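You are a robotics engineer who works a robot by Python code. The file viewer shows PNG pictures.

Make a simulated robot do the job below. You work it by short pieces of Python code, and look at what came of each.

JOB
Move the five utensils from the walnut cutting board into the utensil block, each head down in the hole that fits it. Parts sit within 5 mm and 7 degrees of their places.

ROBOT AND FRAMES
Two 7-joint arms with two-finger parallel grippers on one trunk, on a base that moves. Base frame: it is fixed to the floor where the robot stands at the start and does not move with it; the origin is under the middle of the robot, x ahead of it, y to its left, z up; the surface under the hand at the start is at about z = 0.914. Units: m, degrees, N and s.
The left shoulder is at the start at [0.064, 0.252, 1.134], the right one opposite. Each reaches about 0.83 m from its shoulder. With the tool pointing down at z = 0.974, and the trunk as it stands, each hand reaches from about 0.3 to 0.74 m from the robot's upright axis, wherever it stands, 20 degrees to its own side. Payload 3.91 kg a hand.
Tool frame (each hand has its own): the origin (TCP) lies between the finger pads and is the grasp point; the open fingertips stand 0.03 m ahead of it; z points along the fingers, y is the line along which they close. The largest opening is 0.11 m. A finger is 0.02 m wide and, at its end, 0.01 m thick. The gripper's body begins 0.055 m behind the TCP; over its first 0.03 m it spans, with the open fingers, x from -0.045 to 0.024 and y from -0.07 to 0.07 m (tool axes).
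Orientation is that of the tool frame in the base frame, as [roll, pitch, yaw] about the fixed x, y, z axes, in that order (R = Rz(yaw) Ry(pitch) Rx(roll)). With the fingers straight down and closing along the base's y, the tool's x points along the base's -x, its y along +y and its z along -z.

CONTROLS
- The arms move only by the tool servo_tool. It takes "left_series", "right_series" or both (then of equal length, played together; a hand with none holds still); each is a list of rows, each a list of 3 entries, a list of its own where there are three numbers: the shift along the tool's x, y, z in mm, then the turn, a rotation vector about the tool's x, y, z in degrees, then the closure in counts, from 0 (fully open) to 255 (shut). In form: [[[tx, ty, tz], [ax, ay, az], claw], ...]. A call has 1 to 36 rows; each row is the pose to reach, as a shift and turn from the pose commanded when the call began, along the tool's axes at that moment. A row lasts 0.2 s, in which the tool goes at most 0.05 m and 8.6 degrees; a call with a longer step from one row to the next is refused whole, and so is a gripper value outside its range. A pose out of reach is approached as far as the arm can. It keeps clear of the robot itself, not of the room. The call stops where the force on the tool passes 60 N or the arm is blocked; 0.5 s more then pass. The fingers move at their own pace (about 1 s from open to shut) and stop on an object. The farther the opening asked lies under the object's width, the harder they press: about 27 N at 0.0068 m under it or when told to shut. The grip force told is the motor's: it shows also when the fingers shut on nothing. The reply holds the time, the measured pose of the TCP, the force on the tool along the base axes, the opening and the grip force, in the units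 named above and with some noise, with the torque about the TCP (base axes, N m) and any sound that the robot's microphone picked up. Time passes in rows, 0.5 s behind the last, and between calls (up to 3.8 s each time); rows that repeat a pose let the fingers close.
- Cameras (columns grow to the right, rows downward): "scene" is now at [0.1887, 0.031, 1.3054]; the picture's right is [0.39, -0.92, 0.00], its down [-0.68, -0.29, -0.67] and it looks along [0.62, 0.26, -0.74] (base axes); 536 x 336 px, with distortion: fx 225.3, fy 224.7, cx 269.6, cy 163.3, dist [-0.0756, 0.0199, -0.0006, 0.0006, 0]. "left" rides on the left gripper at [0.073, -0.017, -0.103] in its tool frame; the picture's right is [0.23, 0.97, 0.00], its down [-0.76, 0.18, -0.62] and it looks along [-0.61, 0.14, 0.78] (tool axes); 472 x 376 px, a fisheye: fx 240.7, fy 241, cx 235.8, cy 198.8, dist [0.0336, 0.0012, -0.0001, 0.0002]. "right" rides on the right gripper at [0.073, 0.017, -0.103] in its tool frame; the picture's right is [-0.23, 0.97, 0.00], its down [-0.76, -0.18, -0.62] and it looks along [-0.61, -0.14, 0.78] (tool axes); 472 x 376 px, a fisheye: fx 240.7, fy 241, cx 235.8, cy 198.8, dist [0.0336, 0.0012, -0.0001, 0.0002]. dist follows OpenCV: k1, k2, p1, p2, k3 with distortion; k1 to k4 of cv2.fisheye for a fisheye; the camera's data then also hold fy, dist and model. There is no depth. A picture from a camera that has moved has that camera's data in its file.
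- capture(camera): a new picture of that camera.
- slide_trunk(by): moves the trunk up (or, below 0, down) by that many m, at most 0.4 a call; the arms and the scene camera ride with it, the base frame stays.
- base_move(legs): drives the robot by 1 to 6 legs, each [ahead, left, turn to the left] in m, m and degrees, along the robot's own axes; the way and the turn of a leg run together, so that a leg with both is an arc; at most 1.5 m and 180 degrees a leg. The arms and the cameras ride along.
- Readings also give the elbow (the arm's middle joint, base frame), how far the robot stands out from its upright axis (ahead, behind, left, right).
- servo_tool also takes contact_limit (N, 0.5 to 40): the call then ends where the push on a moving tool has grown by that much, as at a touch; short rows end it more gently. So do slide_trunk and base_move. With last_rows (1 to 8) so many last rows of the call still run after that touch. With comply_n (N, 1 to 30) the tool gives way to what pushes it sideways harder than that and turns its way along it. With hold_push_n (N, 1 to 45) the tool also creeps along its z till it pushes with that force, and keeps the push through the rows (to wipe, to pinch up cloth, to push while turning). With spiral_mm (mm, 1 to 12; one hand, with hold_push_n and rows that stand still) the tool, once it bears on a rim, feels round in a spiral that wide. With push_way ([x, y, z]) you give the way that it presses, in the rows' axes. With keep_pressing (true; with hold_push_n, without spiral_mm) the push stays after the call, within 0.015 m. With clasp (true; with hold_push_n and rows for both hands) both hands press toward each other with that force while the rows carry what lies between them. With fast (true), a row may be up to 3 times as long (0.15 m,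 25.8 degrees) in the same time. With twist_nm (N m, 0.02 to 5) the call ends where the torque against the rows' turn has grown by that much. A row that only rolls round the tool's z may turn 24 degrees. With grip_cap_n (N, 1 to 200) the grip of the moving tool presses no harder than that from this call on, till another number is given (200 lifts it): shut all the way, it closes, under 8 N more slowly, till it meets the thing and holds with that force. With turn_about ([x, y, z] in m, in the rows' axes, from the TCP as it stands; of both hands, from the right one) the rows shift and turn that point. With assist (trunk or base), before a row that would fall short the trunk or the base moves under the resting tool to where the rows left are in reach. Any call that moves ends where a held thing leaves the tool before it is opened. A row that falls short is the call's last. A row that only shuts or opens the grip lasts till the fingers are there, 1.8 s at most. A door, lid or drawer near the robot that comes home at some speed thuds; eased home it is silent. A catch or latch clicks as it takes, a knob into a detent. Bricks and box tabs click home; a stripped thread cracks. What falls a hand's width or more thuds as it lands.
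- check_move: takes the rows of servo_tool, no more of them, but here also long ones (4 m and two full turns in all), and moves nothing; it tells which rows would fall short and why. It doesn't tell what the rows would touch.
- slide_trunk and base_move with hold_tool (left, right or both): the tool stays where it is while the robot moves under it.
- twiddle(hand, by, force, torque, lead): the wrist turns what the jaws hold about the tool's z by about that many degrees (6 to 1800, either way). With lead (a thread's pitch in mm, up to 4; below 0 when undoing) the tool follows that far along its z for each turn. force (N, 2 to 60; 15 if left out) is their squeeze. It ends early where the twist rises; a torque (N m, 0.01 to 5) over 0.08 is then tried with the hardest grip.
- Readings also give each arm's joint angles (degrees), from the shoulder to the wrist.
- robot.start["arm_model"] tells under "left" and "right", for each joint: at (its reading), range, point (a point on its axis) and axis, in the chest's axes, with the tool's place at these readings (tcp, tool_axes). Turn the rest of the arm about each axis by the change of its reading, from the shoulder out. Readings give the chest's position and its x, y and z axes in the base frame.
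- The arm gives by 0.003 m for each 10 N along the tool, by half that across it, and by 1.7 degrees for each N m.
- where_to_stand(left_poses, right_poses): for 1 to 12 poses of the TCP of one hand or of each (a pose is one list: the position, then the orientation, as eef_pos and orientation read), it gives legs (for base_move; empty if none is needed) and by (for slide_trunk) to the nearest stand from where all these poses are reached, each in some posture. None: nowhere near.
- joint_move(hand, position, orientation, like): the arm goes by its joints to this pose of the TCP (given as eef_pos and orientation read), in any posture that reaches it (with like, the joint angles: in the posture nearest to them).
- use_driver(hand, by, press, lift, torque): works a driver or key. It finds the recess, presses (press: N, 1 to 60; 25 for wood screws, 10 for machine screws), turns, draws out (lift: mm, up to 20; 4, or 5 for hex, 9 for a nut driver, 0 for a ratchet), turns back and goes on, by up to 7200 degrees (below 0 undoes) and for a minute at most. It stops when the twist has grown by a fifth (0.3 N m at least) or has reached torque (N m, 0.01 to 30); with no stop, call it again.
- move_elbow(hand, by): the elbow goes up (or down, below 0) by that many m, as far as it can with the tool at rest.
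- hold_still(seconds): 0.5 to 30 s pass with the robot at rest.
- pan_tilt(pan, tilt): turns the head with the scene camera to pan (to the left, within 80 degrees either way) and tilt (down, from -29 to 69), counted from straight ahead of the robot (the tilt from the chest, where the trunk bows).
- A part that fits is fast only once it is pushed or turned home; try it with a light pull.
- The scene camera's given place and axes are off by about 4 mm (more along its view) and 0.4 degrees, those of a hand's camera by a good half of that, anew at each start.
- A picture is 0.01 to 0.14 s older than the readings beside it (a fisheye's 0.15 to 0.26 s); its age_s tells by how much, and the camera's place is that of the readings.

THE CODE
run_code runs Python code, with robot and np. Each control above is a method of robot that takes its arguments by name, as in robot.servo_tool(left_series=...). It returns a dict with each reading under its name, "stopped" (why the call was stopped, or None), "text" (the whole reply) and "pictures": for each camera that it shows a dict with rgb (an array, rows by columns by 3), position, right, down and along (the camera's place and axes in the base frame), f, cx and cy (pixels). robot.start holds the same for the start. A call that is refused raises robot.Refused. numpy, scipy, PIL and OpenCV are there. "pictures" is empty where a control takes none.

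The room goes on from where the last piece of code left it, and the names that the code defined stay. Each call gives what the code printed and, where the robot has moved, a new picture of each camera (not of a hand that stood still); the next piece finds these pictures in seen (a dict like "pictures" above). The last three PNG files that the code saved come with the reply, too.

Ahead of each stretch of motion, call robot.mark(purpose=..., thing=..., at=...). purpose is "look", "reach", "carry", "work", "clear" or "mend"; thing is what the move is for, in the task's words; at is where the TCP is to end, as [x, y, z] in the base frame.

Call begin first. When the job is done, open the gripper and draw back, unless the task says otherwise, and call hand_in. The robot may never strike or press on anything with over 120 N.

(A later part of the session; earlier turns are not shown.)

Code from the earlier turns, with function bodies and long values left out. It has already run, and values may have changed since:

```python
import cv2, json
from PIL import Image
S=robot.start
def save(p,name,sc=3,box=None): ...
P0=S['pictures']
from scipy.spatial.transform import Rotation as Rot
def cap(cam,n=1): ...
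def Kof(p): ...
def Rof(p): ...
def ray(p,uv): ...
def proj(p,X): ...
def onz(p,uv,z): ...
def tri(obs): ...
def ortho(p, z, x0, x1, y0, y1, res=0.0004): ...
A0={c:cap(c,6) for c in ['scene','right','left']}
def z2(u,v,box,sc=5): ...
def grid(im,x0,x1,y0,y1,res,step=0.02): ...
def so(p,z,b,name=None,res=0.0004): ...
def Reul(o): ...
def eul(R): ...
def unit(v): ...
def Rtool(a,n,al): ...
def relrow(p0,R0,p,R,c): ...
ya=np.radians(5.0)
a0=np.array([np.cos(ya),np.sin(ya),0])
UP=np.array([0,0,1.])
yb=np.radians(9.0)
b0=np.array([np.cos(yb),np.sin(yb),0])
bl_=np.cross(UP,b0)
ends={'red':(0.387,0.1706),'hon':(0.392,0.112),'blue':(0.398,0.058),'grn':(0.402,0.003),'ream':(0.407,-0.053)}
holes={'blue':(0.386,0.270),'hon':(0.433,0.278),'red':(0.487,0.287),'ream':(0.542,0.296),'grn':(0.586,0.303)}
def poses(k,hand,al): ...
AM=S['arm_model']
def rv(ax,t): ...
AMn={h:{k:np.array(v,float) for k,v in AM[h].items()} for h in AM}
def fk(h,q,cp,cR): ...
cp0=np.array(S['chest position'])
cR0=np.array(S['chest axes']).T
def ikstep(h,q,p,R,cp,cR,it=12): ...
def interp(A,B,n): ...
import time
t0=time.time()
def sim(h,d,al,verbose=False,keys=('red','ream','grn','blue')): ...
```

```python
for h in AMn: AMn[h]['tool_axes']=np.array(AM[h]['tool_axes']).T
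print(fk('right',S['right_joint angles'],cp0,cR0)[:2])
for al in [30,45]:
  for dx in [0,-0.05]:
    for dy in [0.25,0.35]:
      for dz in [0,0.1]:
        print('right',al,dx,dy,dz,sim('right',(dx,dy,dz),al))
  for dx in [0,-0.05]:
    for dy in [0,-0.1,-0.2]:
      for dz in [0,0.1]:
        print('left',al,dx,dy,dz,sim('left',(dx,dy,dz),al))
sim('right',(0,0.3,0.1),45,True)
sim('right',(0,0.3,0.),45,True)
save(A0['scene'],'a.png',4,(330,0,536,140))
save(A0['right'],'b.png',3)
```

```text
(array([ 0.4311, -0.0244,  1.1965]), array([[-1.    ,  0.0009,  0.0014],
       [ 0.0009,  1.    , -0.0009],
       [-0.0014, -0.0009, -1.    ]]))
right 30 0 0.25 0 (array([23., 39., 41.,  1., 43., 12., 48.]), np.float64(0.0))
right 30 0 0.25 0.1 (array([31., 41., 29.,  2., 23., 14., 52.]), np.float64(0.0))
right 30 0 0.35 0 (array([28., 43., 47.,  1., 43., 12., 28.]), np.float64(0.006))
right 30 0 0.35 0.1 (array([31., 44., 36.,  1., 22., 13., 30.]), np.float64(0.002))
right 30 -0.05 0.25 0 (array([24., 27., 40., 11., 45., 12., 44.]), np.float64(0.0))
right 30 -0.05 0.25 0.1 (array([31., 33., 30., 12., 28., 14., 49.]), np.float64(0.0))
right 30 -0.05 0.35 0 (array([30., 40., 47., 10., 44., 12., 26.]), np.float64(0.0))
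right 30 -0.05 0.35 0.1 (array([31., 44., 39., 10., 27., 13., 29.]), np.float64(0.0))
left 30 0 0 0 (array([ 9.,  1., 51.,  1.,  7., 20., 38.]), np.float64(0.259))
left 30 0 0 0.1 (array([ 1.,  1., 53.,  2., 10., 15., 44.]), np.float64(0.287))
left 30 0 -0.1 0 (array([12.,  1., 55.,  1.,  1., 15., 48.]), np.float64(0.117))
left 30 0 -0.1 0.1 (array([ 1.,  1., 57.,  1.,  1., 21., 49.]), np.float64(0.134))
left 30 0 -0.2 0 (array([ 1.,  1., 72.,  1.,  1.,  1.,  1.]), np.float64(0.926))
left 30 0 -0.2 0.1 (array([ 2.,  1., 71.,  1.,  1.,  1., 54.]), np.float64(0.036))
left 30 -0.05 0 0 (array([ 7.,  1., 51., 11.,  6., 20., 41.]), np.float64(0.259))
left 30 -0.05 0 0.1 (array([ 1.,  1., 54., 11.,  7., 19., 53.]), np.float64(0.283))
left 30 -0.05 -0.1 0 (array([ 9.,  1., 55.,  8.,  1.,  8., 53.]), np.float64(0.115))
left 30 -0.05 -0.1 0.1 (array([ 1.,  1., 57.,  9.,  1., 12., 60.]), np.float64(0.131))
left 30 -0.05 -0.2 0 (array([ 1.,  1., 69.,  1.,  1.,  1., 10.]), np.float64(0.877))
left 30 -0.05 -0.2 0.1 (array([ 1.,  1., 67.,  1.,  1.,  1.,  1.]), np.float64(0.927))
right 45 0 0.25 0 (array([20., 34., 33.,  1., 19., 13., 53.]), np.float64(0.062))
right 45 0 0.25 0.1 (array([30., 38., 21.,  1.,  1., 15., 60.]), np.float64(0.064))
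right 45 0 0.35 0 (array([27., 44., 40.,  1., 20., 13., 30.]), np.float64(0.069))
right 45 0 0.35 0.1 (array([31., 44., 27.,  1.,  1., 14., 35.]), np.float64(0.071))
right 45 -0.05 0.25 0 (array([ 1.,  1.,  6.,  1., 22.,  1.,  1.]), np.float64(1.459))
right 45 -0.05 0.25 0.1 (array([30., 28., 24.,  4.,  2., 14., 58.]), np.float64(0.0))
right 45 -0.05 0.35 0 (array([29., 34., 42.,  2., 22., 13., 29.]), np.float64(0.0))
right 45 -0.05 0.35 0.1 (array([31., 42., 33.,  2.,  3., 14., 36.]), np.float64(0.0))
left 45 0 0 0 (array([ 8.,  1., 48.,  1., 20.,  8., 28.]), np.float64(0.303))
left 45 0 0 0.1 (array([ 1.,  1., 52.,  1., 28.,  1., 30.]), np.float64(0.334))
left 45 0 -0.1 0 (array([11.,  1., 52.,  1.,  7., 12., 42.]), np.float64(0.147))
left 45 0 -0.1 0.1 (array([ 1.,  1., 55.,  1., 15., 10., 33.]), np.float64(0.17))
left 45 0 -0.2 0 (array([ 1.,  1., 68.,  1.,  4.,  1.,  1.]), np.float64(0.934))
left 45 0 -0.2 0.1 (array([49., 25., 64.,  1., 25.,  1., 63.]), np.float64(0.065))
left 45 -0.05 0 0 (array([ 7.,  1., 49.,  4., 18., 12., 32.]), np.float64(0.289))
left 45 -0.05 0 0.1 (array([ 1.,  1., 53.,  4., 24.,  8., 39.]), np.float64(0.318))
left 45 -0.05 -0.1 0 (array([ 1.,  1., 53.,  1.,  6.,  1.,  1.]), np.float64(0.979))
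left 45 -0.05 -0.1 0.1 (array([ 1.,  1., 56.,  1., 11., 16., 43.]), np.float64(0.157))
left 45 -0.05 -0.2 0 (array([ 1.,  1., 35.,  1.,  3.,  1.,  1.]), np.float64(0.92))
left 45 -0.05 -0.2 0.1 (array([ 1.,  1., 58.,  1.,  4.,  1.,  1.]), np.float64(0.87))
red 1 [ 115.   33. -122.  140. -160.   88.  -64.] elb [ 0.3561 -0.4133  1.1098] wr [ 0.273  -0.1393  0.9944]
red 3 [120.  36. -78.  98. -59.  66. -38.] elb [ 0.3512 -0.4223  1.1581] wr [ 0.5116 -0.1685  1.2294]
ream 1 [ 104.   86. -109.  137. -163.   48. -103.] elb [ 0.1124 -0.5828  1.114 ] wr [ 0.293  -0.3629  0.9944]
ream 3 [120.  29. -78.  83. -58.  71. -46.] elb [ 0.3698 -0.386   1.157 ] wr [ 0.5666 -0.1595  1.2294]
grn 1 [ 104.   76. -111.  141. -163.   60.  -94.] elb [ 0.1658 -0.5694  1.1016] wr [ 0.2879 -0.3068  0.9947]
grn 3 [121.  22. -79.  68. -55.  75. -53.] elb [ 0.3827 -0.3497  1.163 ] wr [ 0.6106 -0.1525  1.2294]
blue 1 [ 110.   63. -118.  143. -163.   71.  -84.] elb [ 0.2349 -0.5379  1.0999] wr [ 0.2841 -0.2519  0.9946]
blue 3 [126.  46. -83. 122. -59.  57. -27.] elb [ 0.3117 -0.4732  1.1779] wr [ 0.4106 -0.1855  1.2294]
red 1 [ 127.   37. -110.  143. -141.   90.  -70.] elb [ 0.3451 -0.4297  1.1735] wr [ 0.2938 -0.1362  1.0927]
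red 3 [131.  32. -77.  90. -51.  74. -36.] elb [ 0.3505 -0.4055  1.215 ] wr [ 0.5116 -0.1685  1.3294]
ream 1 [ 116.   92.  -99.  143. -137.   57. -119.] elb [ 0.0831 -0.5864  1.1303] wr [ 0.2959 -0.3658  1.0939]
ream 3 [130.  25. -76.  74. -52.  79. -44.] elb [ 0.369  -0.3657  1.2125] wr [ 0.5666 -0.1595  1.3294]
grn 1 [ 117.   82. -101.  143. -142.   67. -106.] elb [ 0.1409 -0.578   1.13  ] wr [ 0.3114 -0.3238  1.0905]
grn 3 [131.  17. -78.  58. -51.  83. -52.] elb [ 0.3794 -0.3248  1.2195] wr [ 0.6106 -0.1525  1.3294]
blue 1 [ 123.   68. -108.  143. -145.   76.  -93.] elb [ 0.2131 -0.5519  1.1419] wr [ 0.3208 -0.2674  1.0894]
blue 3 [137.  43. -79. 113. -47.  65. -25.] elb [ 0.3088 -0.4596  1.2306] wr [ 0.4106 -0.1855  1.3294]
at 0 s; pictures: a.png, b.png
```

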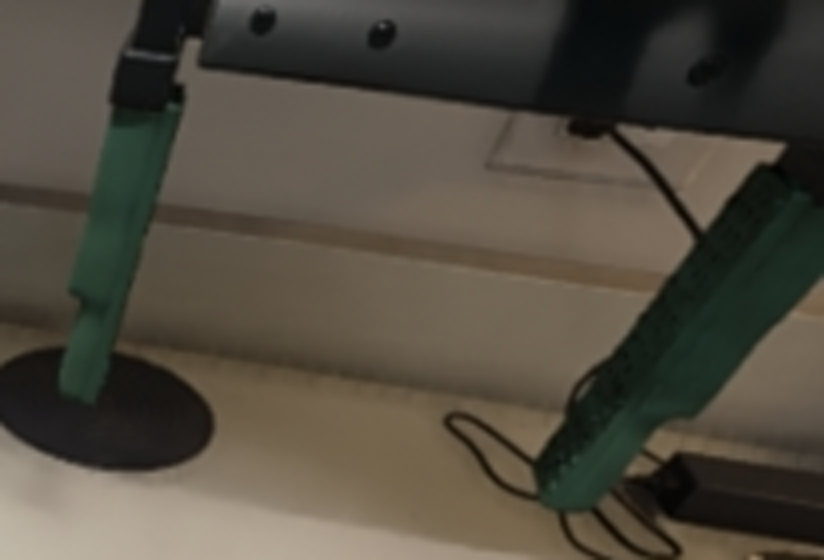

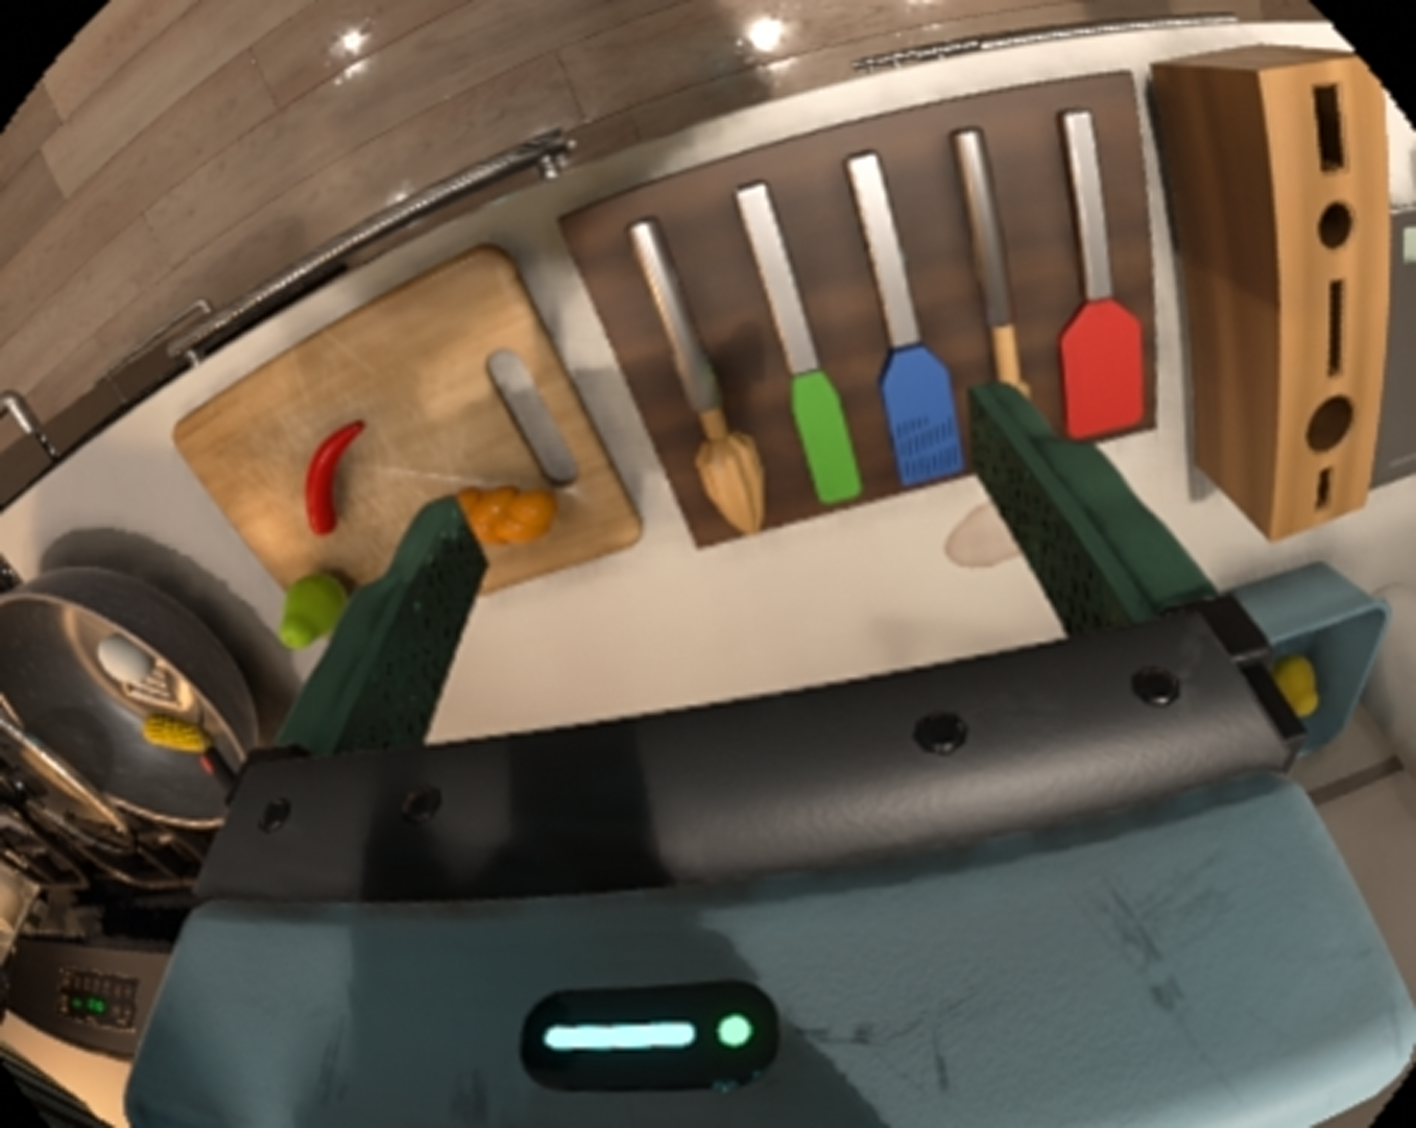

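```python
p0=np.array(S['right_eef_pos']);R0=Reul(S['right_orientation'])
order=['grn','ream','red','hon','blue']
for d in [(-0.05,0.27,0),(-0.07,0.27,0),(-0.07,0.30,0),(-0.09,0.30,0)]:
    d=np.array(d); print(d,sim('right',d,40,keys=order))
    for k in order:
        ps=[(p0,R0)]+poses(k,'right',40)
        r=robot.check_move(right_series=[relrow(p0,R0,p-d,R,150) for p,R in ps])
        print('  ',k,r['text'][:200])
    pl=np.array(S['left_eef_pos']);Rl=Reul(S['left_orientation'])
    print('  left hold',robot.check_move(left_series=[relrow(pl,Rl,pl-d,Rl,0)],right_series=[relrow(p0,R0,p0-d,R0,0)])['text'][:200])
# rail corner in tool frame
for nm,us,ur in [('railcorner',(200,66),(1200,612)),('screw1',(263,20),(1156,686)),('screw2',(382,33),(941,733)),('screw3',(703,71),(421,804))]:
    X,e=tri([(A0['scene'],z2(*us,(330,0),4)),(A0['right'],z2(*ur,(0,0),3))]); print(nm,R0.T@(X-p0),e)
for ur in [(1200,612),(1285,765),(195,895),(245,765),(1300,785),(1410,1010),(130,1090),(970,390),(1015,385),(455,497),(487,565)]:
    d=R0.T@ray(A0['right'],z2(*ur,(0,0),3))[0]; c=np.array([0.073,0.017,-0.103])
    print(ur,[c+d*(x-c[0])/d[0] for x in (0.024,0.018,0.01,-0.01)])
```

```text
[-0.05  0.27  0.  ] (array([21., 25., 35.,  6., 30., 12., 44.]), np.float64(0.0))
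   grn every row is in reach
   ream every row is in reach
   red every row is in reach
   hon every row is in reach
   blue every row is in reach
  left hold every row is in reach
[-0.07  0.27  0.  ] (array([22., 22., 35., 10., 31., 12., 43.]), np.float64(0.013))
   grn right hand would fall short: row 5 (row 5: the arm is stretched; short by 0.031 m and 10.0 degrees; another posture of the arm reaches the last pose; with assist the robot looks for a place from which
   ream every row is in reach
   red every row is in reach
   hon every row is in reach
   blue every row is in reach
  left hold left hand would fall short: row 1 (row 1: joint 2 at its end (1 is at the shoulder); short by 0.016 m and 0.0 degrees; another posture of the arm reaches the last pose; with assist the robot looks for
[-0.07  0.3   0.  ] (array([23., 25., 36.,  9., 31., 12., 37.]), np.float64(0.008))
   grn right hand would fall short: row 5 (row 5: the arm is stretched; short by 0.021 m and 7.0 degrees; another posture of the arm reaches the last pose; with assist the robot looks for a place from which 
   ream every row is in reach
   red every row is in reach
   hon every row is in reach
   blue every row is in reach
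  left hold left hand would fall short: row 1 (row 1: joint 2 at its end (1 is at the shoulder); short by 0.043 m and 0.0 degrees; another posture of the arm reaches the last pose; with assist the robot looks for
[-0.09  0.3   0.  ] (array([ 1.,  1.,  8.,  1., 35.,  1.,  1.]), np.float64(1.52))
   grn right hand would fall short: row 5, 6 (row 5: the arm is stretched; short by 0.057 m and 20.0 degrees; no clear posture reaches the last pose from here; it does with the base 0.1 m ahead and 0.0 to th
   ream every row is in reach
   red every row is in reach
   hon every row is in reach
   blue every row is in reach
  left hold left hand would fall short: row 1 (row 1: joint 2 at its end (1 is at the shoulder); short by 0.054 m and 0.0 degrees; another posture of the arm reaches the last pose; with assist the robot looks for
railcorner [ 0.0289  0.0517 -0.0636] [array([0.7, 1.5]), array([4. , 2.2])]
screw1 [ 0.0306  0.043  -0.0723] [array([1. , 2.2]), array([6.3, 3.5])]
screw2 [ 0.0342  0.0242 -0.0742] [array([0.5, 0.5]), array([2.2, 0.7])]
screw3 [ 0.0292 -0.0223 -0.0715] [array([-7.2,  2.7]), array([-11.1,   5.1])]
(1200, 612) [array([ 0.024 ,  0.0551, -0.0563]), array([ 0.018 ,  0.0597, -0.0505]), array([ 0.01  ,  0.0659, -0.0429]), array([-0.01  ,  0.0815, -0.0238])]
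(1285, 765) [array([ 0.024 ,  0.0536, -0.0753]), array([ 0.018 ,  0.0581, -0.072 ]), array([ 0.01  ,  0.0641, -0.0674]), array([-0.01  ,  0.079 , -0.0562])]
(195, 895) [array([ 0.024 , -0.0509, -0.0751]), array([ 0.018 , -0.0592, -0.0717]), array([ 0.01  , -0.0703, -0.0671]), array([-0.01  , -0.0981, -0.0557])]
(245, 765) [array([ 0.024 , -0.053 , -0.0565]), array([ 0.018 , -0.0615, -0.0508]), array([ 0.01  , -0.073 , -0.0432]), array([-0.01  , -0.1015, -0.0242])]
(1300, 785) [array([ 0.024 ,  0.0539, -0.0776]), array([ 0.018 ,  0.0584, -0.0744]), array([ 0.01  ,  0.0645, -0.0703]), array([-0.01  ,  0.0795, -0.0599])]
(1410, 1010) [array([ 0.024 ,  0.0536, -0.0975]), array([ 0.018 ,  0.0581, -0.0969]), array([ 0.01 ,  0.064, -0.096]), array([-0.01  ,  0.079 , -0.0937])]
(130, 1090) [array([ 0.024 , -0.0493, -0.0974]), array([ 0.018 , -0.0574, -0.0967]), array([ 0.01  , -0.0683, -0.0958]), array([-0.01  , -0.0953, -0.0935])]
(970, 390) [array([0.024 , 0.0476, 0.0003]), array([0.018 , 0.0513, 0.0129]), array([0.01  , 0.0563, 0.0298]), array([-0.01  ,  0.0688,  0.0719])]
(1015, 385) [array([ 0.024 ,  0.055 , -0.0004]), array([0.018 , 0.0596, 0.0121]), array([0.01  , 0.0658, 0.0289]), array([-0.01  ,  0.0813,  0.0707])]
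(455, 497) [array([ 0.024 , -0.0392,  0.0001]), array([ 0.018 , -0.046 ,  0.0128]), array([ 0.01  , -0.0552,  0.0296]), array([-0.01  , -0.0781,  0.0717])]
(487, 565) [array([ 0.024 , -0.0263, -0.0238]), array([ 0.018 , -0.0316, -0.0141]), array([ 0.01  , -0.0386, -0.0012]), array([-0.01  , -0.0563,  0.0312])]
at 0 s; pictures: scene
```

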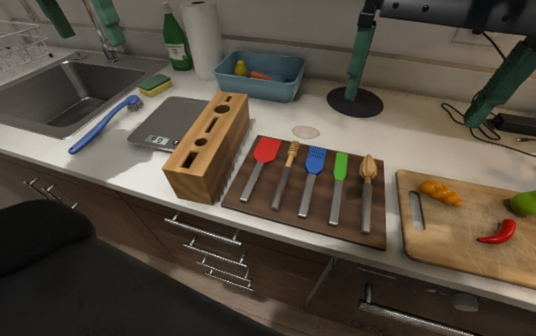

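```python
CAMT={'left':(np.array([0.073,-0.017,-0.103]),),'right':(np.array([0.073,0.017,-0.103]),)}
for h in CAMT:
    Rh=Reul(S[h+'_orientation']); CAMT[h]=(CAMT[h][0],Rh.T@Rof(P0[h]))
def vcam(h,p,R):
    c=dict(P0[h]); M=R@CAMT[h][1]; c.update(position=p+R@CAMT[h][0],right=M[:,0],down=M[:,1],along=M[:,2]); return c
def visible(h,p,R,X,w):
    uv=proj(vcam(h,p,R),X)
    ok=(uv[:,0]>8)&(uv[:,0]<464)&(uv[:,1]>8)&(np.hypot(uv[:,0]-236,uv[:,1]-199)<255)
    Xt=(X-p)@R; c=CAMT[h][0]; s=np.linspace(0.1,1,50)[:,None,None]; Q=c+(Xt-c)*s
    f=(abs(Q[...,0])<0.018)&(abs(Q[...,1])>w/2-0.003)&(abs(Q[...,1])<w/2+0.018)&(Q[...,2]<0.033)
    b=(Q[...,0]<0.026)&(Q[...,0]>-0.047)&(abs(Q[...,1])<0.056)&(Q[...,2]<-0.053)
    return ok&~(f|b).any(0)
hc=np.array([0.486,0.287,1.01])
X=np.array([hc+b0*u+UP*z for u in np.linspace(-0.125,0.12,7) for z in (0,0.05)])
box=np.array([[x,y,z] for x in(-0.012,0.012) for y in (-0.068,0.068) for z in (0.03,)]+[[x,y,z] for x in(-0.045,0.024) for y in (-0.07,0.07) for z in (-0.055,-0.15)]+[[0.1,-0.04,-0.1],[0.1,0.01,-0.1]])
rng=np.random.default_rng(0); res=[]
Rl=Reul([180,0,180])
for i in range(60000):
    r=rng.normal(size=3); r*=np.radians(rng.uniform(10,80))/np.linalg.norm(r); R=Rot.from_rotvec(r).as_matrix()@Rl
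    c=np.array([rng.uniform(0.36,0.55),rng.uniform(0.40,0.52),rng.uniform(1.14,1.25)]); p=c-R@CAMT['left'][0]
    B=box@R.T+p
    if ((B-hc)@bl_).min()<0.085 or B[:,2].min()<1.03 or B[:,0].max()>0.6: continue
    if not visible('left',p,R,X,0.11).all(): continue
    d=np.linalg.norm(X[[0,-2]]-c,axis=1).max()
    res.append((d+0.04*np.linalg.norm(r),d,np.degrees(np.linalg.norm(r)),c,p,eul(R)))
res.sort(key=lambda t:t[0])
for t in res[:12]: print(t)
```

```text
(np.float64(0.3637135902788), np.float64(0.30872805870053543), np.float64(78.7609723429468), array([0.4888, 0.4861, 1.1876]), array([0.4587, 0.442 , 1.072 ]), array([-164.6751,  -59.4566, -135.9266]))
(np.float64(0.37075691153566154), np.float64(0.3195659510197668), np.float64(73.32564966954017), array([0.4477, 0.4781, 1.2287]), array([0.4298, 0.4468, 1.1065]), array([-165.9256,  -51.075 , -133.5652]))
(np.float64(0.3805197158664927), np.float64(0.3263349230016216), np.float64(77.61399862369228), array([0.4388, 0.4893, 1.2229]), array([0.4179, 0.4559, 1.1018]), array([-168.5738,  -52.9179, -127.4837]))
(np.float64(0.38202314111924535), np.float64(0.35154599764154454), np.float64(43.655292322172976), array([0.4006, 0.5094, 1.2113]), array([0.4685, 0.4427, 1.1266]), array([-137.0581,    1.8081,  172.8318]))
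(np.float64(0.3878740643611628), np.float64(0.33542673110237864), np.float64(75.12527106111112), array([0.3752, 0.5109, 1.1435]), array([0.4543, 0.4166, 1.1109]), array([-105.2207,    8.1316, -179.5511]))
(np.float64(0.3973803632355591), np.float64(0.35135458996698615), np.float64(65.92706392788185), array([0.4204, 0.4954, 1.2415]), array([0.4058, 0.4693, 1.1177]), array([-164.2084,  -47.6821, -142.1506]))
(np.float64(0.40049450279014187), np.float64(0.3449517823380024), np.float64(79.55908661456384), array([0.4009, 0.4758, 1.2305]), array([0.4602, 0.4236, 1.1306]), array([-123.7465,  -33.9289, -146.6261]))
(np.float64(0.4011405154250888), np.float64(0.34837623891373354), np.float64(75.57925882904793), array([0.4803, 0.5129, 1.2273]), array([0.465 , 0.4706, 1.1082]), array([-158.581 ,  -53.8532, -138.7503]))
(np.float64(0.4016396942729429), np.float64(0.3545234069658283), np.float64(67.48911022558696), array([0.455 , 0.5186, 1.2425]), array([0.4964, 0.4577, 1.1386]), array([-127.8534,  -32.6042, -161.6967]))
(np.float64(0.40363661649352167), np.float64(0.3685210247926634), np.float64(50.29937998909498), array([0.3699, 0.5151, 1.2023]), array([0.4601, 0.4422, 1.1496]), array([-165.0241,   30.4215,  146.0968]))
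(np.float64(0.403656736766954), np.float64(0.37027716942334266), np.float64(47.81270826904102), array([0.3789, 0.5158, 1.2151]), array([0.4531, 0.4368, 1.1482]), array([-150.9856,   20.2634,  152.0667]))
(np.float64(0.4038454268562932), np.float64(0.3527593448267864), np.float64(73.1754223037465), array([0.4512, 0.5198, 1.24  ]), array([0.514 , 0.431 , 1.1737]), array([-108.6463,  -14.9976, -176.8145]))
at 0 s; pictures: none, as the robot has not moved
```

```python
robot.mark(purpose='reach',thing='utensils on the walnut cutting board',at=[0.431,-0.024,1.195])
r=robot.base_move(legs=[[-0.045,0.27,0]],hold_tool='right')
print(r['text'])
```

```text
time_s: 6.5
left_eef_pos: [0.3787, 0.7077, 1.2118]
left_orientation: [-179.9, 0.0, -179.8]
left_force: [0.5, 0.1, 0.6]
left_ft_torque: [0.0, -0.02, 0.0]
left_grip_width: 0.1099
left_grasp_force: 0.1
left_joint angles: [17.0, 129.1, 24.0, 92.6, 129.2, -97.1, 17.1]
left_elbow: [0.0813, 0.7755, 1.3461]
right_eef_pos: [0.4316, -0.0212, 1.1955]
right_orientation: [-180.0, 0.0, -180.0]
right_force: [-0.5, -0.2, -0.9]
right_ft_torque: [0.0, -0.01, 0.01]
right_grip_width: 0.1099
right_grasp_force: 0.1
right_joint angles: [143.0, 49.0, -82.3, 93.0, -69.9, 115.6, -130.2]
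right_elbow: [0.2335, -0.2104, 1.242]
trunk travel left (down, up): [-0.398, 0.117]
robot x, y, heading: [-0.0455, 0.2683, 0.0]
stands out: [0.529, 0.292, 0.579, 0.555]
chest position: [0.001, 0.2714, 1.143]
chest axes: [[0.8909, 0.002, -0.4542], [-0.0023, 1.0, -0.0002], [0.4542, 0.0012, 0.8909]]
head pan, tilt: [22.9, 47.7]
at 6 s; pictures: scene, left
```

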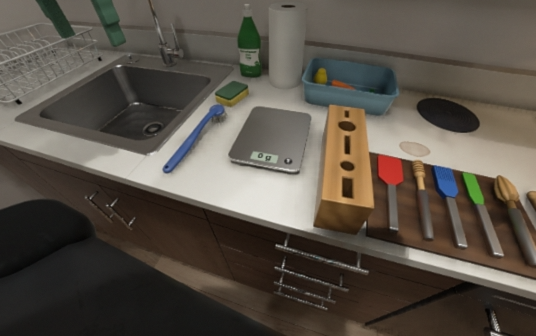

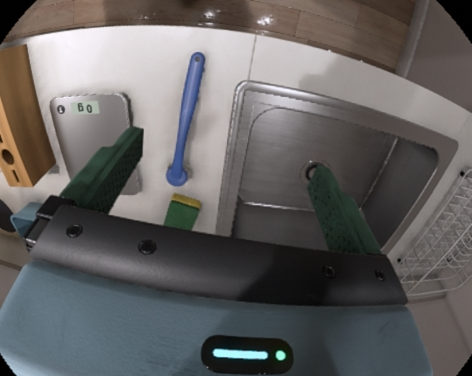

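```python
A1={c:cap(c,6) for c in ['scene','right','left']}
print(A1['right']['r'].keys())
for i in range(4):
    q=robot.capture(camera='right')['pictures']['right']; print(q['position'],q['along'],q['right'])
last=r
cp1=np.array(r['chest position']); cR1=np.array(r['chest axes']).T
pl=np.array(r['left_eef_pos']);Rl=Reul(r['left_orientation'])
res=[]
for i in range(40000):
    R=Reul([rng.uniform(-185,-150),rng.uniform(-70,-45),rng.uniform(-140,-85)])
    c=np.array([rng.uniform(0.42,0.52),rng.uniform(0.42,0.50),rng.uniform(1.15,1.22)]); p=c-R@CAMT['left'][0]
    B=box@R.T+p
    if ((B-hc)@bl_).min()<0.085 or B[:,2].min()<1.02 or B[:,0].max()>0.6: continue
    if not visible('left',p,R,X,0.11).all(): continue
    res.append((np.linalg.norm(X[[0,-2]]-c,axis=1).max(),c,p,eul(R))) if X.ndim==2 else None
print(len(res),X.shape)
X=np.array([hc+b0*u+UP*z for u in np.linspace(-0.125,0.12,7) for z in (0,0.05)])
res=[]
for i in range(40000):
    R=Reul([rng.uniform(-185,-150),rng.uniform(-70,-45),rng.uniform(-140,-85)])
    c=np.array([rng.uniform(0.42,0.52),rng.uniform(0.42,0.50),rng.uniform(1.15,1.22)]); p=c-R@CAMT['left'][0]
    B=box@R.T+p
    if ((B-hc)@bl_).min()<0.085 or B[:,2].min()<1.02 or B[:,0].max()>0.6: continue
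    if not visible('left',p,R,X,0.11).all(): continue
    res.append((np.linalg.norm(X[[0,-2]]-c,axis=1).max(),c,p,eul(R)))
res.sort(key=lambda t:t[0])
for t in res[:6]:
    print(t, robot.check_move(left_series=[relrow(pl,Rl,t[2],Reul(t[3]),0)])['text'][:200])
    q=np.array(r['left_joint angles'])
    for p,R in interp((pl,Rl),(t[2],Reul(t[3])),10): q,e,P=ikstep('left',q,p,R,cp1,cR1)
    print('   ',q.round(),P[3],P[5])
```

```text
dict_keys(['stopped', 'text', 'taken', 'pictures'])
[ 0.358  -0.0028  1.3   ] [ 0.6082 -0.1404 -0.7812] [ 0.225   0.9744 -0.0001]
[ 0.358  -0.0028  1.3   ] [ 0.6082 -0.1404 -0.7812] [ 0.225   0.9744 -0.0001]
[ 0.358  -0.0028  1.3   ] [ 0.6082 -0.1404 -0.7812] [ 0.225   0.9744 -0.0001]
[ 0.358  -0.0028  1.3   ] [ 0.6082 -0.1404 -0.7812] [ 0.225   0.9744 -0.0001]
5354 (14, 3)
(np.float64(0.263590296971371), array([0.4656, 0.4301, 1.1901]), array([0.4797, 0.4071, 1.0656]), array([-162.0333,  -45.2997,  -93.8172])) every row is in reach
    [-27. 132.  54. 110. 135. -31. 129.] [0.2213 0.7565 1.2606] [0.4297 0.5392 1.1926]
(np.float64(0.26479562629233794), array([0.4681, 0.4429, 1.1779]), array([0.4607, 0.4136, 1.0542]), array([-174.8482,  -48.325 ,  -89.4242])) every row is in reach
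    [-34. 129.  60. 107. 143. -42. 123.] [0.2245 0.7675 1.2316] [0.4421 0.5548 1.1799]
(np.float64(0.26669910720584405), array([0.4539, 0.4513, 1.1751]), array([0.4429, 0.4066, 1.0563]), array([-176.1995,  -55.775 ,  -91.0943])) every row is in reach
    [-40. 125.  66. 110. 148. -41. 116.] [0.2184 0.781  1.2061] [0.4332 0.5636 1.1629]
(np.float64(0.26678688234789466), array([0.4486, 0.4335, 1.1848]), array([0.4589, 0.403 , 1.0615]), array([-163.4977,  -48.6265,  -95.0332])) every row is in reach
    [-28. 129.  55. 113. 138. -31. 125.] [0.2152 0.7676 1.2489] [0.4171 0.5439 1.1818]
(np.float64(0.26698546369283843), array([0.4596, 0.4603, 1.167 ]), array([0.4445, 0.4128, 1.0498]), array([-176.7639,  -57.6294,  -94.7461])) every row is in reach
    [-45. 125.  69. 106. 151. -46. 110.] [0.2226 0.7816 1.1908] [0.447  0.5734 1.1513]
(np.float64(0.26744234840386666), array([0.4566, 0.4335, 1.1926]), array([0.4502, 0.4019, 1.0694]), array([-174.9035,  -49.278 ,  -87.468 ])) every row is in reach
    [-31. 129.  59. 111. 142. -39. 128.] [0.2193 0.7675 1.2418] [0.427  0.5445 1.1927]
at 6 s; pictures: scene
```

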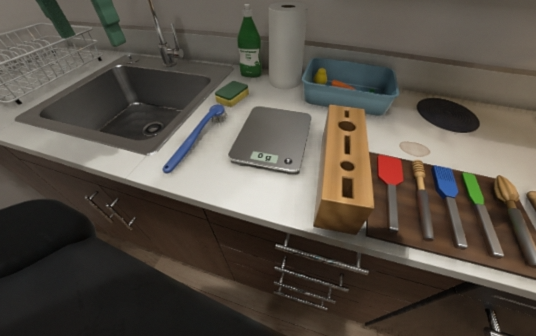

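```python
from scipy.ndimage import gaussian_filter1d
def camR(h):
    s=1 if h=='left' else -1
    return None
# mount rotation: mean of the two (mirrored) hands
Mm=np.diag([1,-1,1]); Fm=np.diag([-1,1,1])
Rr_=Rot.from_matrix([CAMT['right'][1],Mm@CAMT['left'][1]@Fm,Reul(r['right_orientation']).T@Rof(A1['right']),Mm@Reul(r['left_orientation']).T@Rof(A1['left'])@Fm]).mean().as_matrix()
CAMT={'right':(CAMT['right'][0],Rr_),'left':(CAMT['left'][0],Mm@Rr_@Fm)}
print(Rr_.T)
def pose_of(h,p):
    R=Rof(p)@CAMT[h][1].T; return p['position']-R@CAMT[h][0],R
def pose(h): return pose_of(h,robot.capture(camera=h)['pictures'][h])
def path(start,wps,vs=0.035,va=7.0,smooth=0.06,minrows=2):
    """wps: list of (p,R,claw); start likewise. corners are rounded, speed is eased."""
    L=[start]+list(wps); Pn=[];Q=[];C=[]
    for A,B in zip(L[:-1],L[1:]):
        ang=np.degrees(Rot.from_matrix(A[1].T@B[1]).magnitude())
        n=max(2,int(40*max(np.linalg.norm(B[0]-A[0])/vs,ang/va)))
        for i,(p,R) in enumerate(interp(A,B,n)):
            Pn.append(p);Q.append(Rot.from_matrix(R).as_quat());C.append(A[2]+(B[2]-A[2])*(i+1)/n)
    Pn=np.array([start[0]]+Pn);Q=np.array([Rot.from_matrix(start[1]).as_quat()]+Q);C=np.array([start[2]]+C,float)
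    for i in range(1,len(Q)):
        if Q[i]@Q[i-1]<0: Q[i]*=-1
    D=np.c_[Pn,Q,C]
    if len(wps)>1 and smooth:
        sg=min(30,len(D)*smooth); m=min(len(D)-1,int(4*sg)+1)
        E=np.vstack([2*D[0]-D[m:0:-1],D,2*D[-1]-D[-2:-m-2:-1]]); D=gaussian_filter1d(E,sg,axis=0)[m:m+len(D)]
    N=(len(D)-1)/40; n=max(minrows,int(np.ceil(N+1.6)))
    w=np.minimum(1,np.minimum(np.arange(n)+0.8,n-np.arange(n)-0.2)/2.3); s=np.cumsum(w)/w.sum()*(len(D)-1)
    out=[]
    for t in s:
        d=np.array([np.interp(t,np.arange(len(D)),D[:,j]) for j in range(8)])
        out.append((d[:3],Rot.from_quat(d[3:7]).as_matrix(),int(round(d[7]))))
    return out
CL={'left':0,'right':0}
def brief(r,h='right'):
    print('stopped',r['stopped'],'t',r['time_s'],*[f"{k}={r[h+'_'+k]}" for k in ['eef_pos','orientation','force','ft_torque','grip_width','grasp_force','joint angles']],'chest',r['chest position'],r['robot x, y, heading'],[ (k,v) for k,v in r.items() if 'sound' in k or 'heard' in k])
def go(h,wps,check=True,dry=False,vs=0.035,va=7.0,smooth=0.06,minrows=2,**kw):
    global last
    p,R=pose(h); rows=[relrow(p,R,*w) for w in path((p,R,CL[h]),wps,vs,va,smooth,minrows)]
    if check:
        t=robot.check_move(**{h+'_series':rows})['text']
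        if dry or not t.startswith('every row'): print(len(rows),'rows:',t); return None
    last=robot.servo_tool(**{h+'_series':rows},**kw); CL[h]=wps[-1][2]; brief(last,h)
    p,R=pose(h); print(' rows',len(rows),'pose',p,eul(R),'err mm',(p-wps[-1][0])*1000,'deg',Rot.from_matrix(R@wps[-1][1].T).as_rotvec(degrees=True))
    return last
Rv=Reul([-178,-55,-89]); pv=np.array([0.456,0.452,1.182])-Rv@CAMT['left'][0]
print(pv,visible('left',pv,Rv,X,0.11),(box@Rv.T+pv).min(0))
robot.mark(purpose='look',thing='holes of the utensil block',at=list(map(float,pv)))
go('left',[(pv,Rv,0)],va=8)
A2={c:cap(c,6) for c in ['scene','left']}
save(A2['left'],'a.png',3)
```

```text
[[-0.2257  0.9742  0.0014]
 [-0.7615 -0.1756 -0.624 ]
 [-0.6076 -0.1419  0.7815]]
[0.4434 0.4088 1.0628] [ True  True  True  True  True  True  True  True  True  True  True  True  True  True] [0.3656 0.3743 1.0344]
stopped None t 10.0 eef_pos=[0.4451, 0.4077, 1.0607] orientation=[-178.0, -54.9, -89.3] force=[-0.4, -0.5, 0.5] ft_torque=[0.03, 0.0, 0.02] grip_width=0.1099 grasp_force=0.1 joint angles=[-38.2, 125.7, 64.4, 109.0, 148.4, -42.2, 117.5] chest [0.0008, 0.2714, 1.1435] [-0.0455, 0.2683, 0.0] []
 rows 15 pose [0.4433 0.4072 1.0624] [-178.131   -54.9919  -89.2216] err mm [-0.104  -1.6118 -0.3884] deg [ 0.0069  0.0752 -0.3289]
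at 10 s; pictures: scene, left, a.png
```

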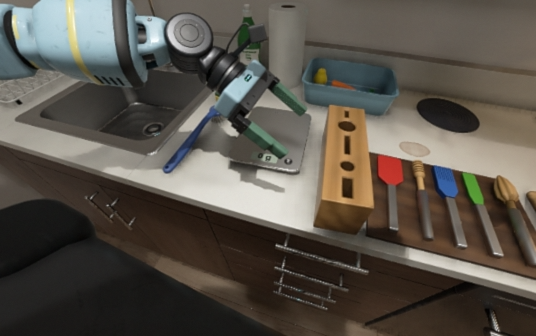

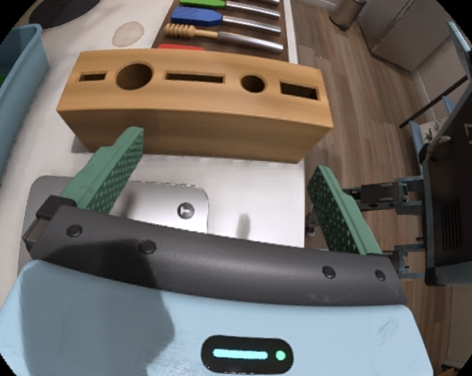

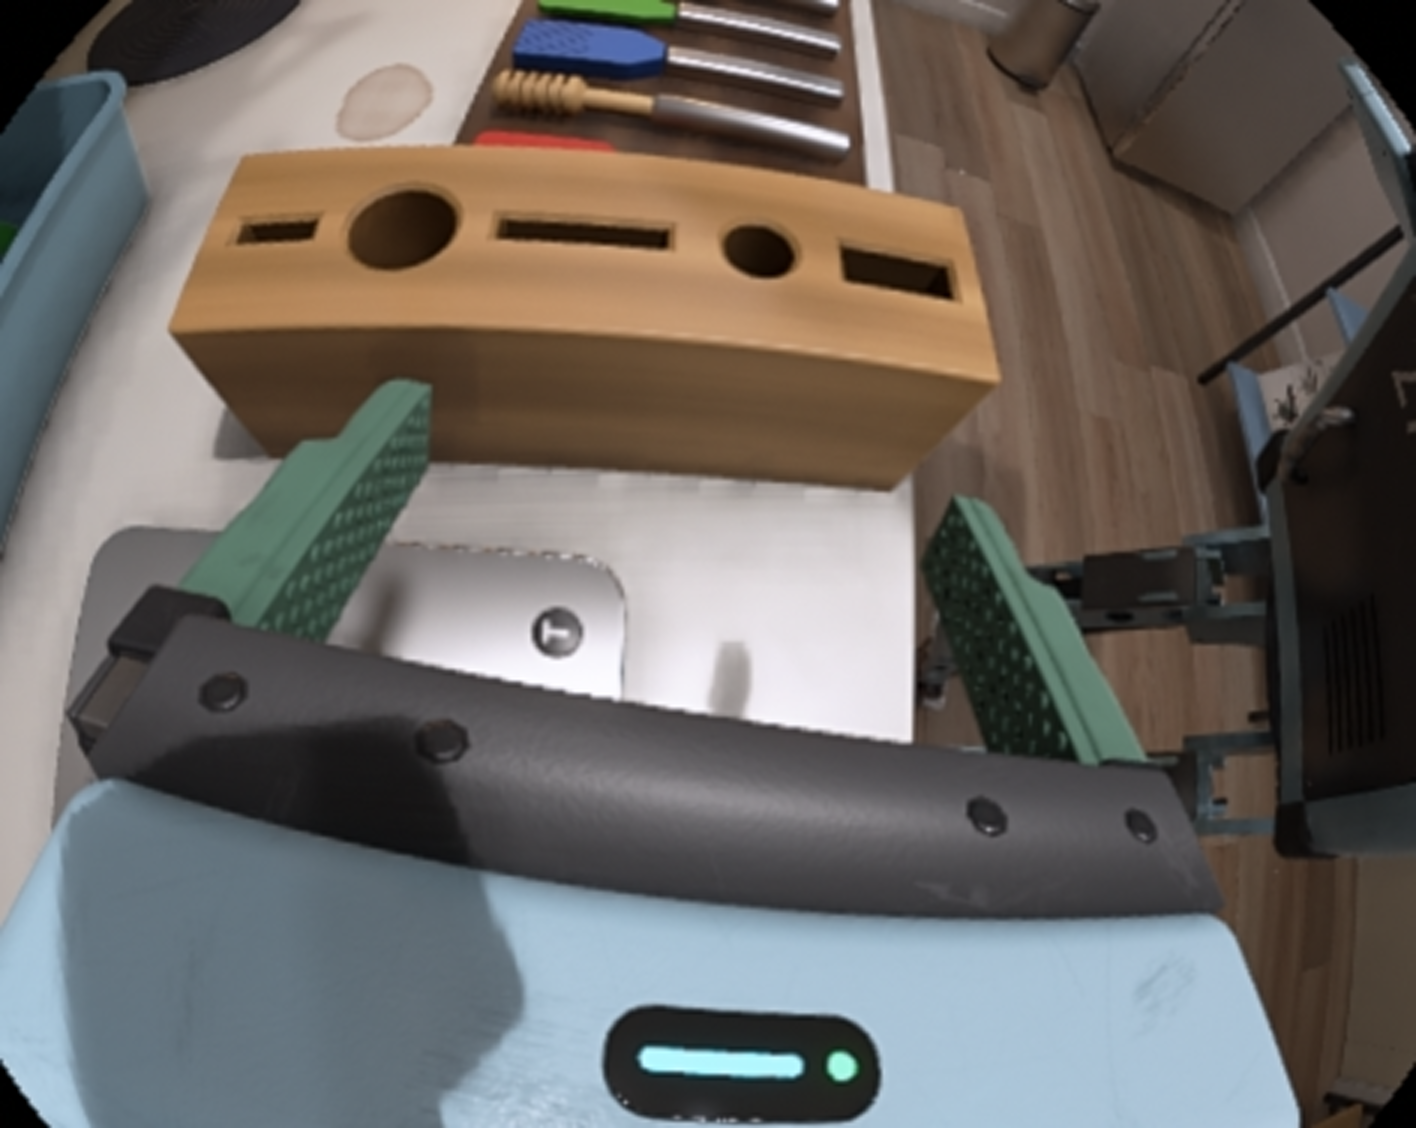

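```python
AL=40
CORN=np.array([0.01,0,0.03])
def claw(w): return int(round(255*(1-w/0.11)))
ag=unit([0.5853-0.4023,0.0202-0.0031,0]); Rg=Rtool(ag,UP,AL)
c=np.array([0.402,0.004,0.930])+ag*0.045
pg=c-Rg@CORN
robot.mark(purpose='reach',thing='green spatula',at=list(map(float,pg)))
go('right',[(pg+UP*0.05-ag*0.015,Rg,claw(0.046))])
A3={c:cap(c,6) for c in ['scene','left','right']}
save(A3['right'],'a.png',3)
```

```text
stopped None t 12.1 eef_pos=[0.4201, 0.0036, 1.0074] orientation=[-179.9, 40.1, -174.6] force=[-0.9, -0.9, 0.9] ft_torque=[0.03, 0.01, -0.01] grip_width=0.0459 grasp_force=0.0 joint angles=[126.6, 70.2, -95.8, 139.1, -122.5, 73.1, -110.7] chest [0.0011, 0.2714, 1.1426] [-0.0455, 0.2683, 0.0] []
 rows 8 pose [0.4195 0.0042 1.0099] [ 179.948    39.8966 -174.7693] err mm [-0.7839 -1.5162  0.4795] deg [ 0.0302  0.1066 -0.0743]
at 12 s; pictures: scene, right, a.png
```

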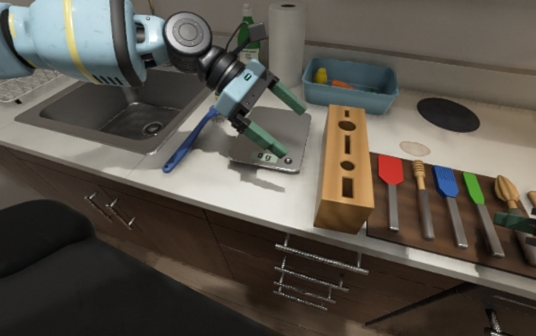

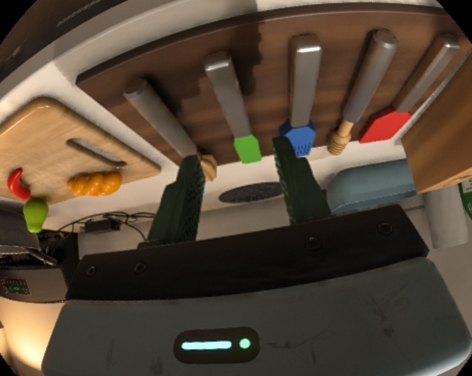

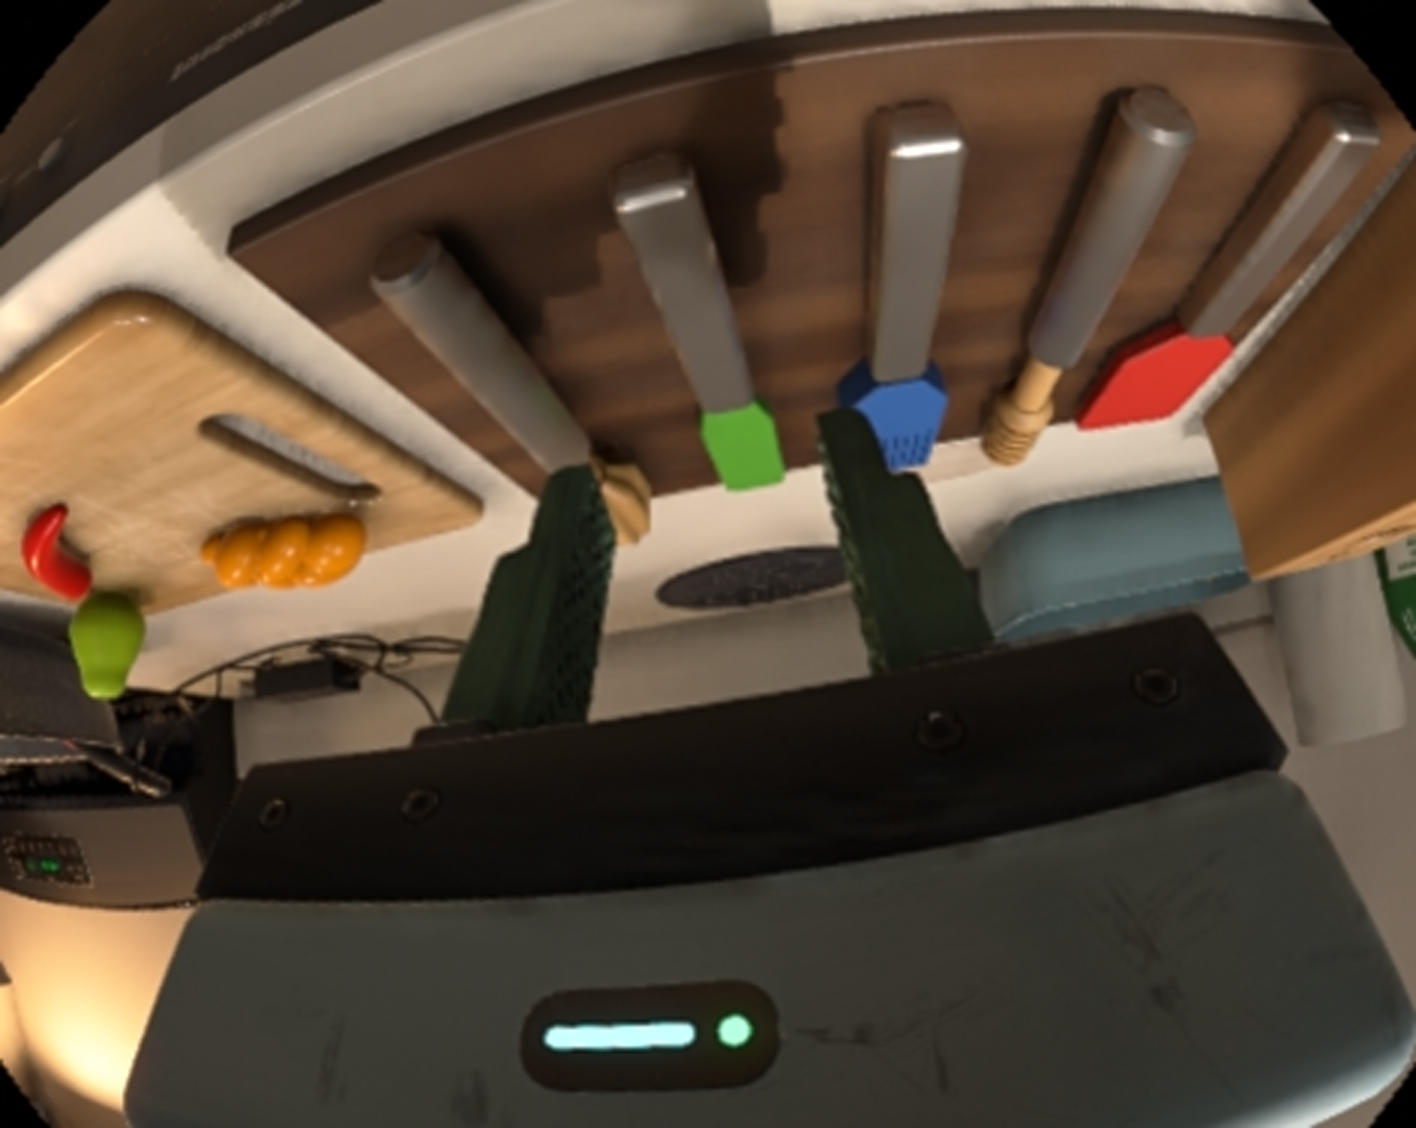

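```python
save(A2['scene'],'a.png',6,(300,95,536,280))
save(A3['right'],'b.png',6,(170,10,400,200))
```

```text
at 12 s; pictures: a.png, b.png
```

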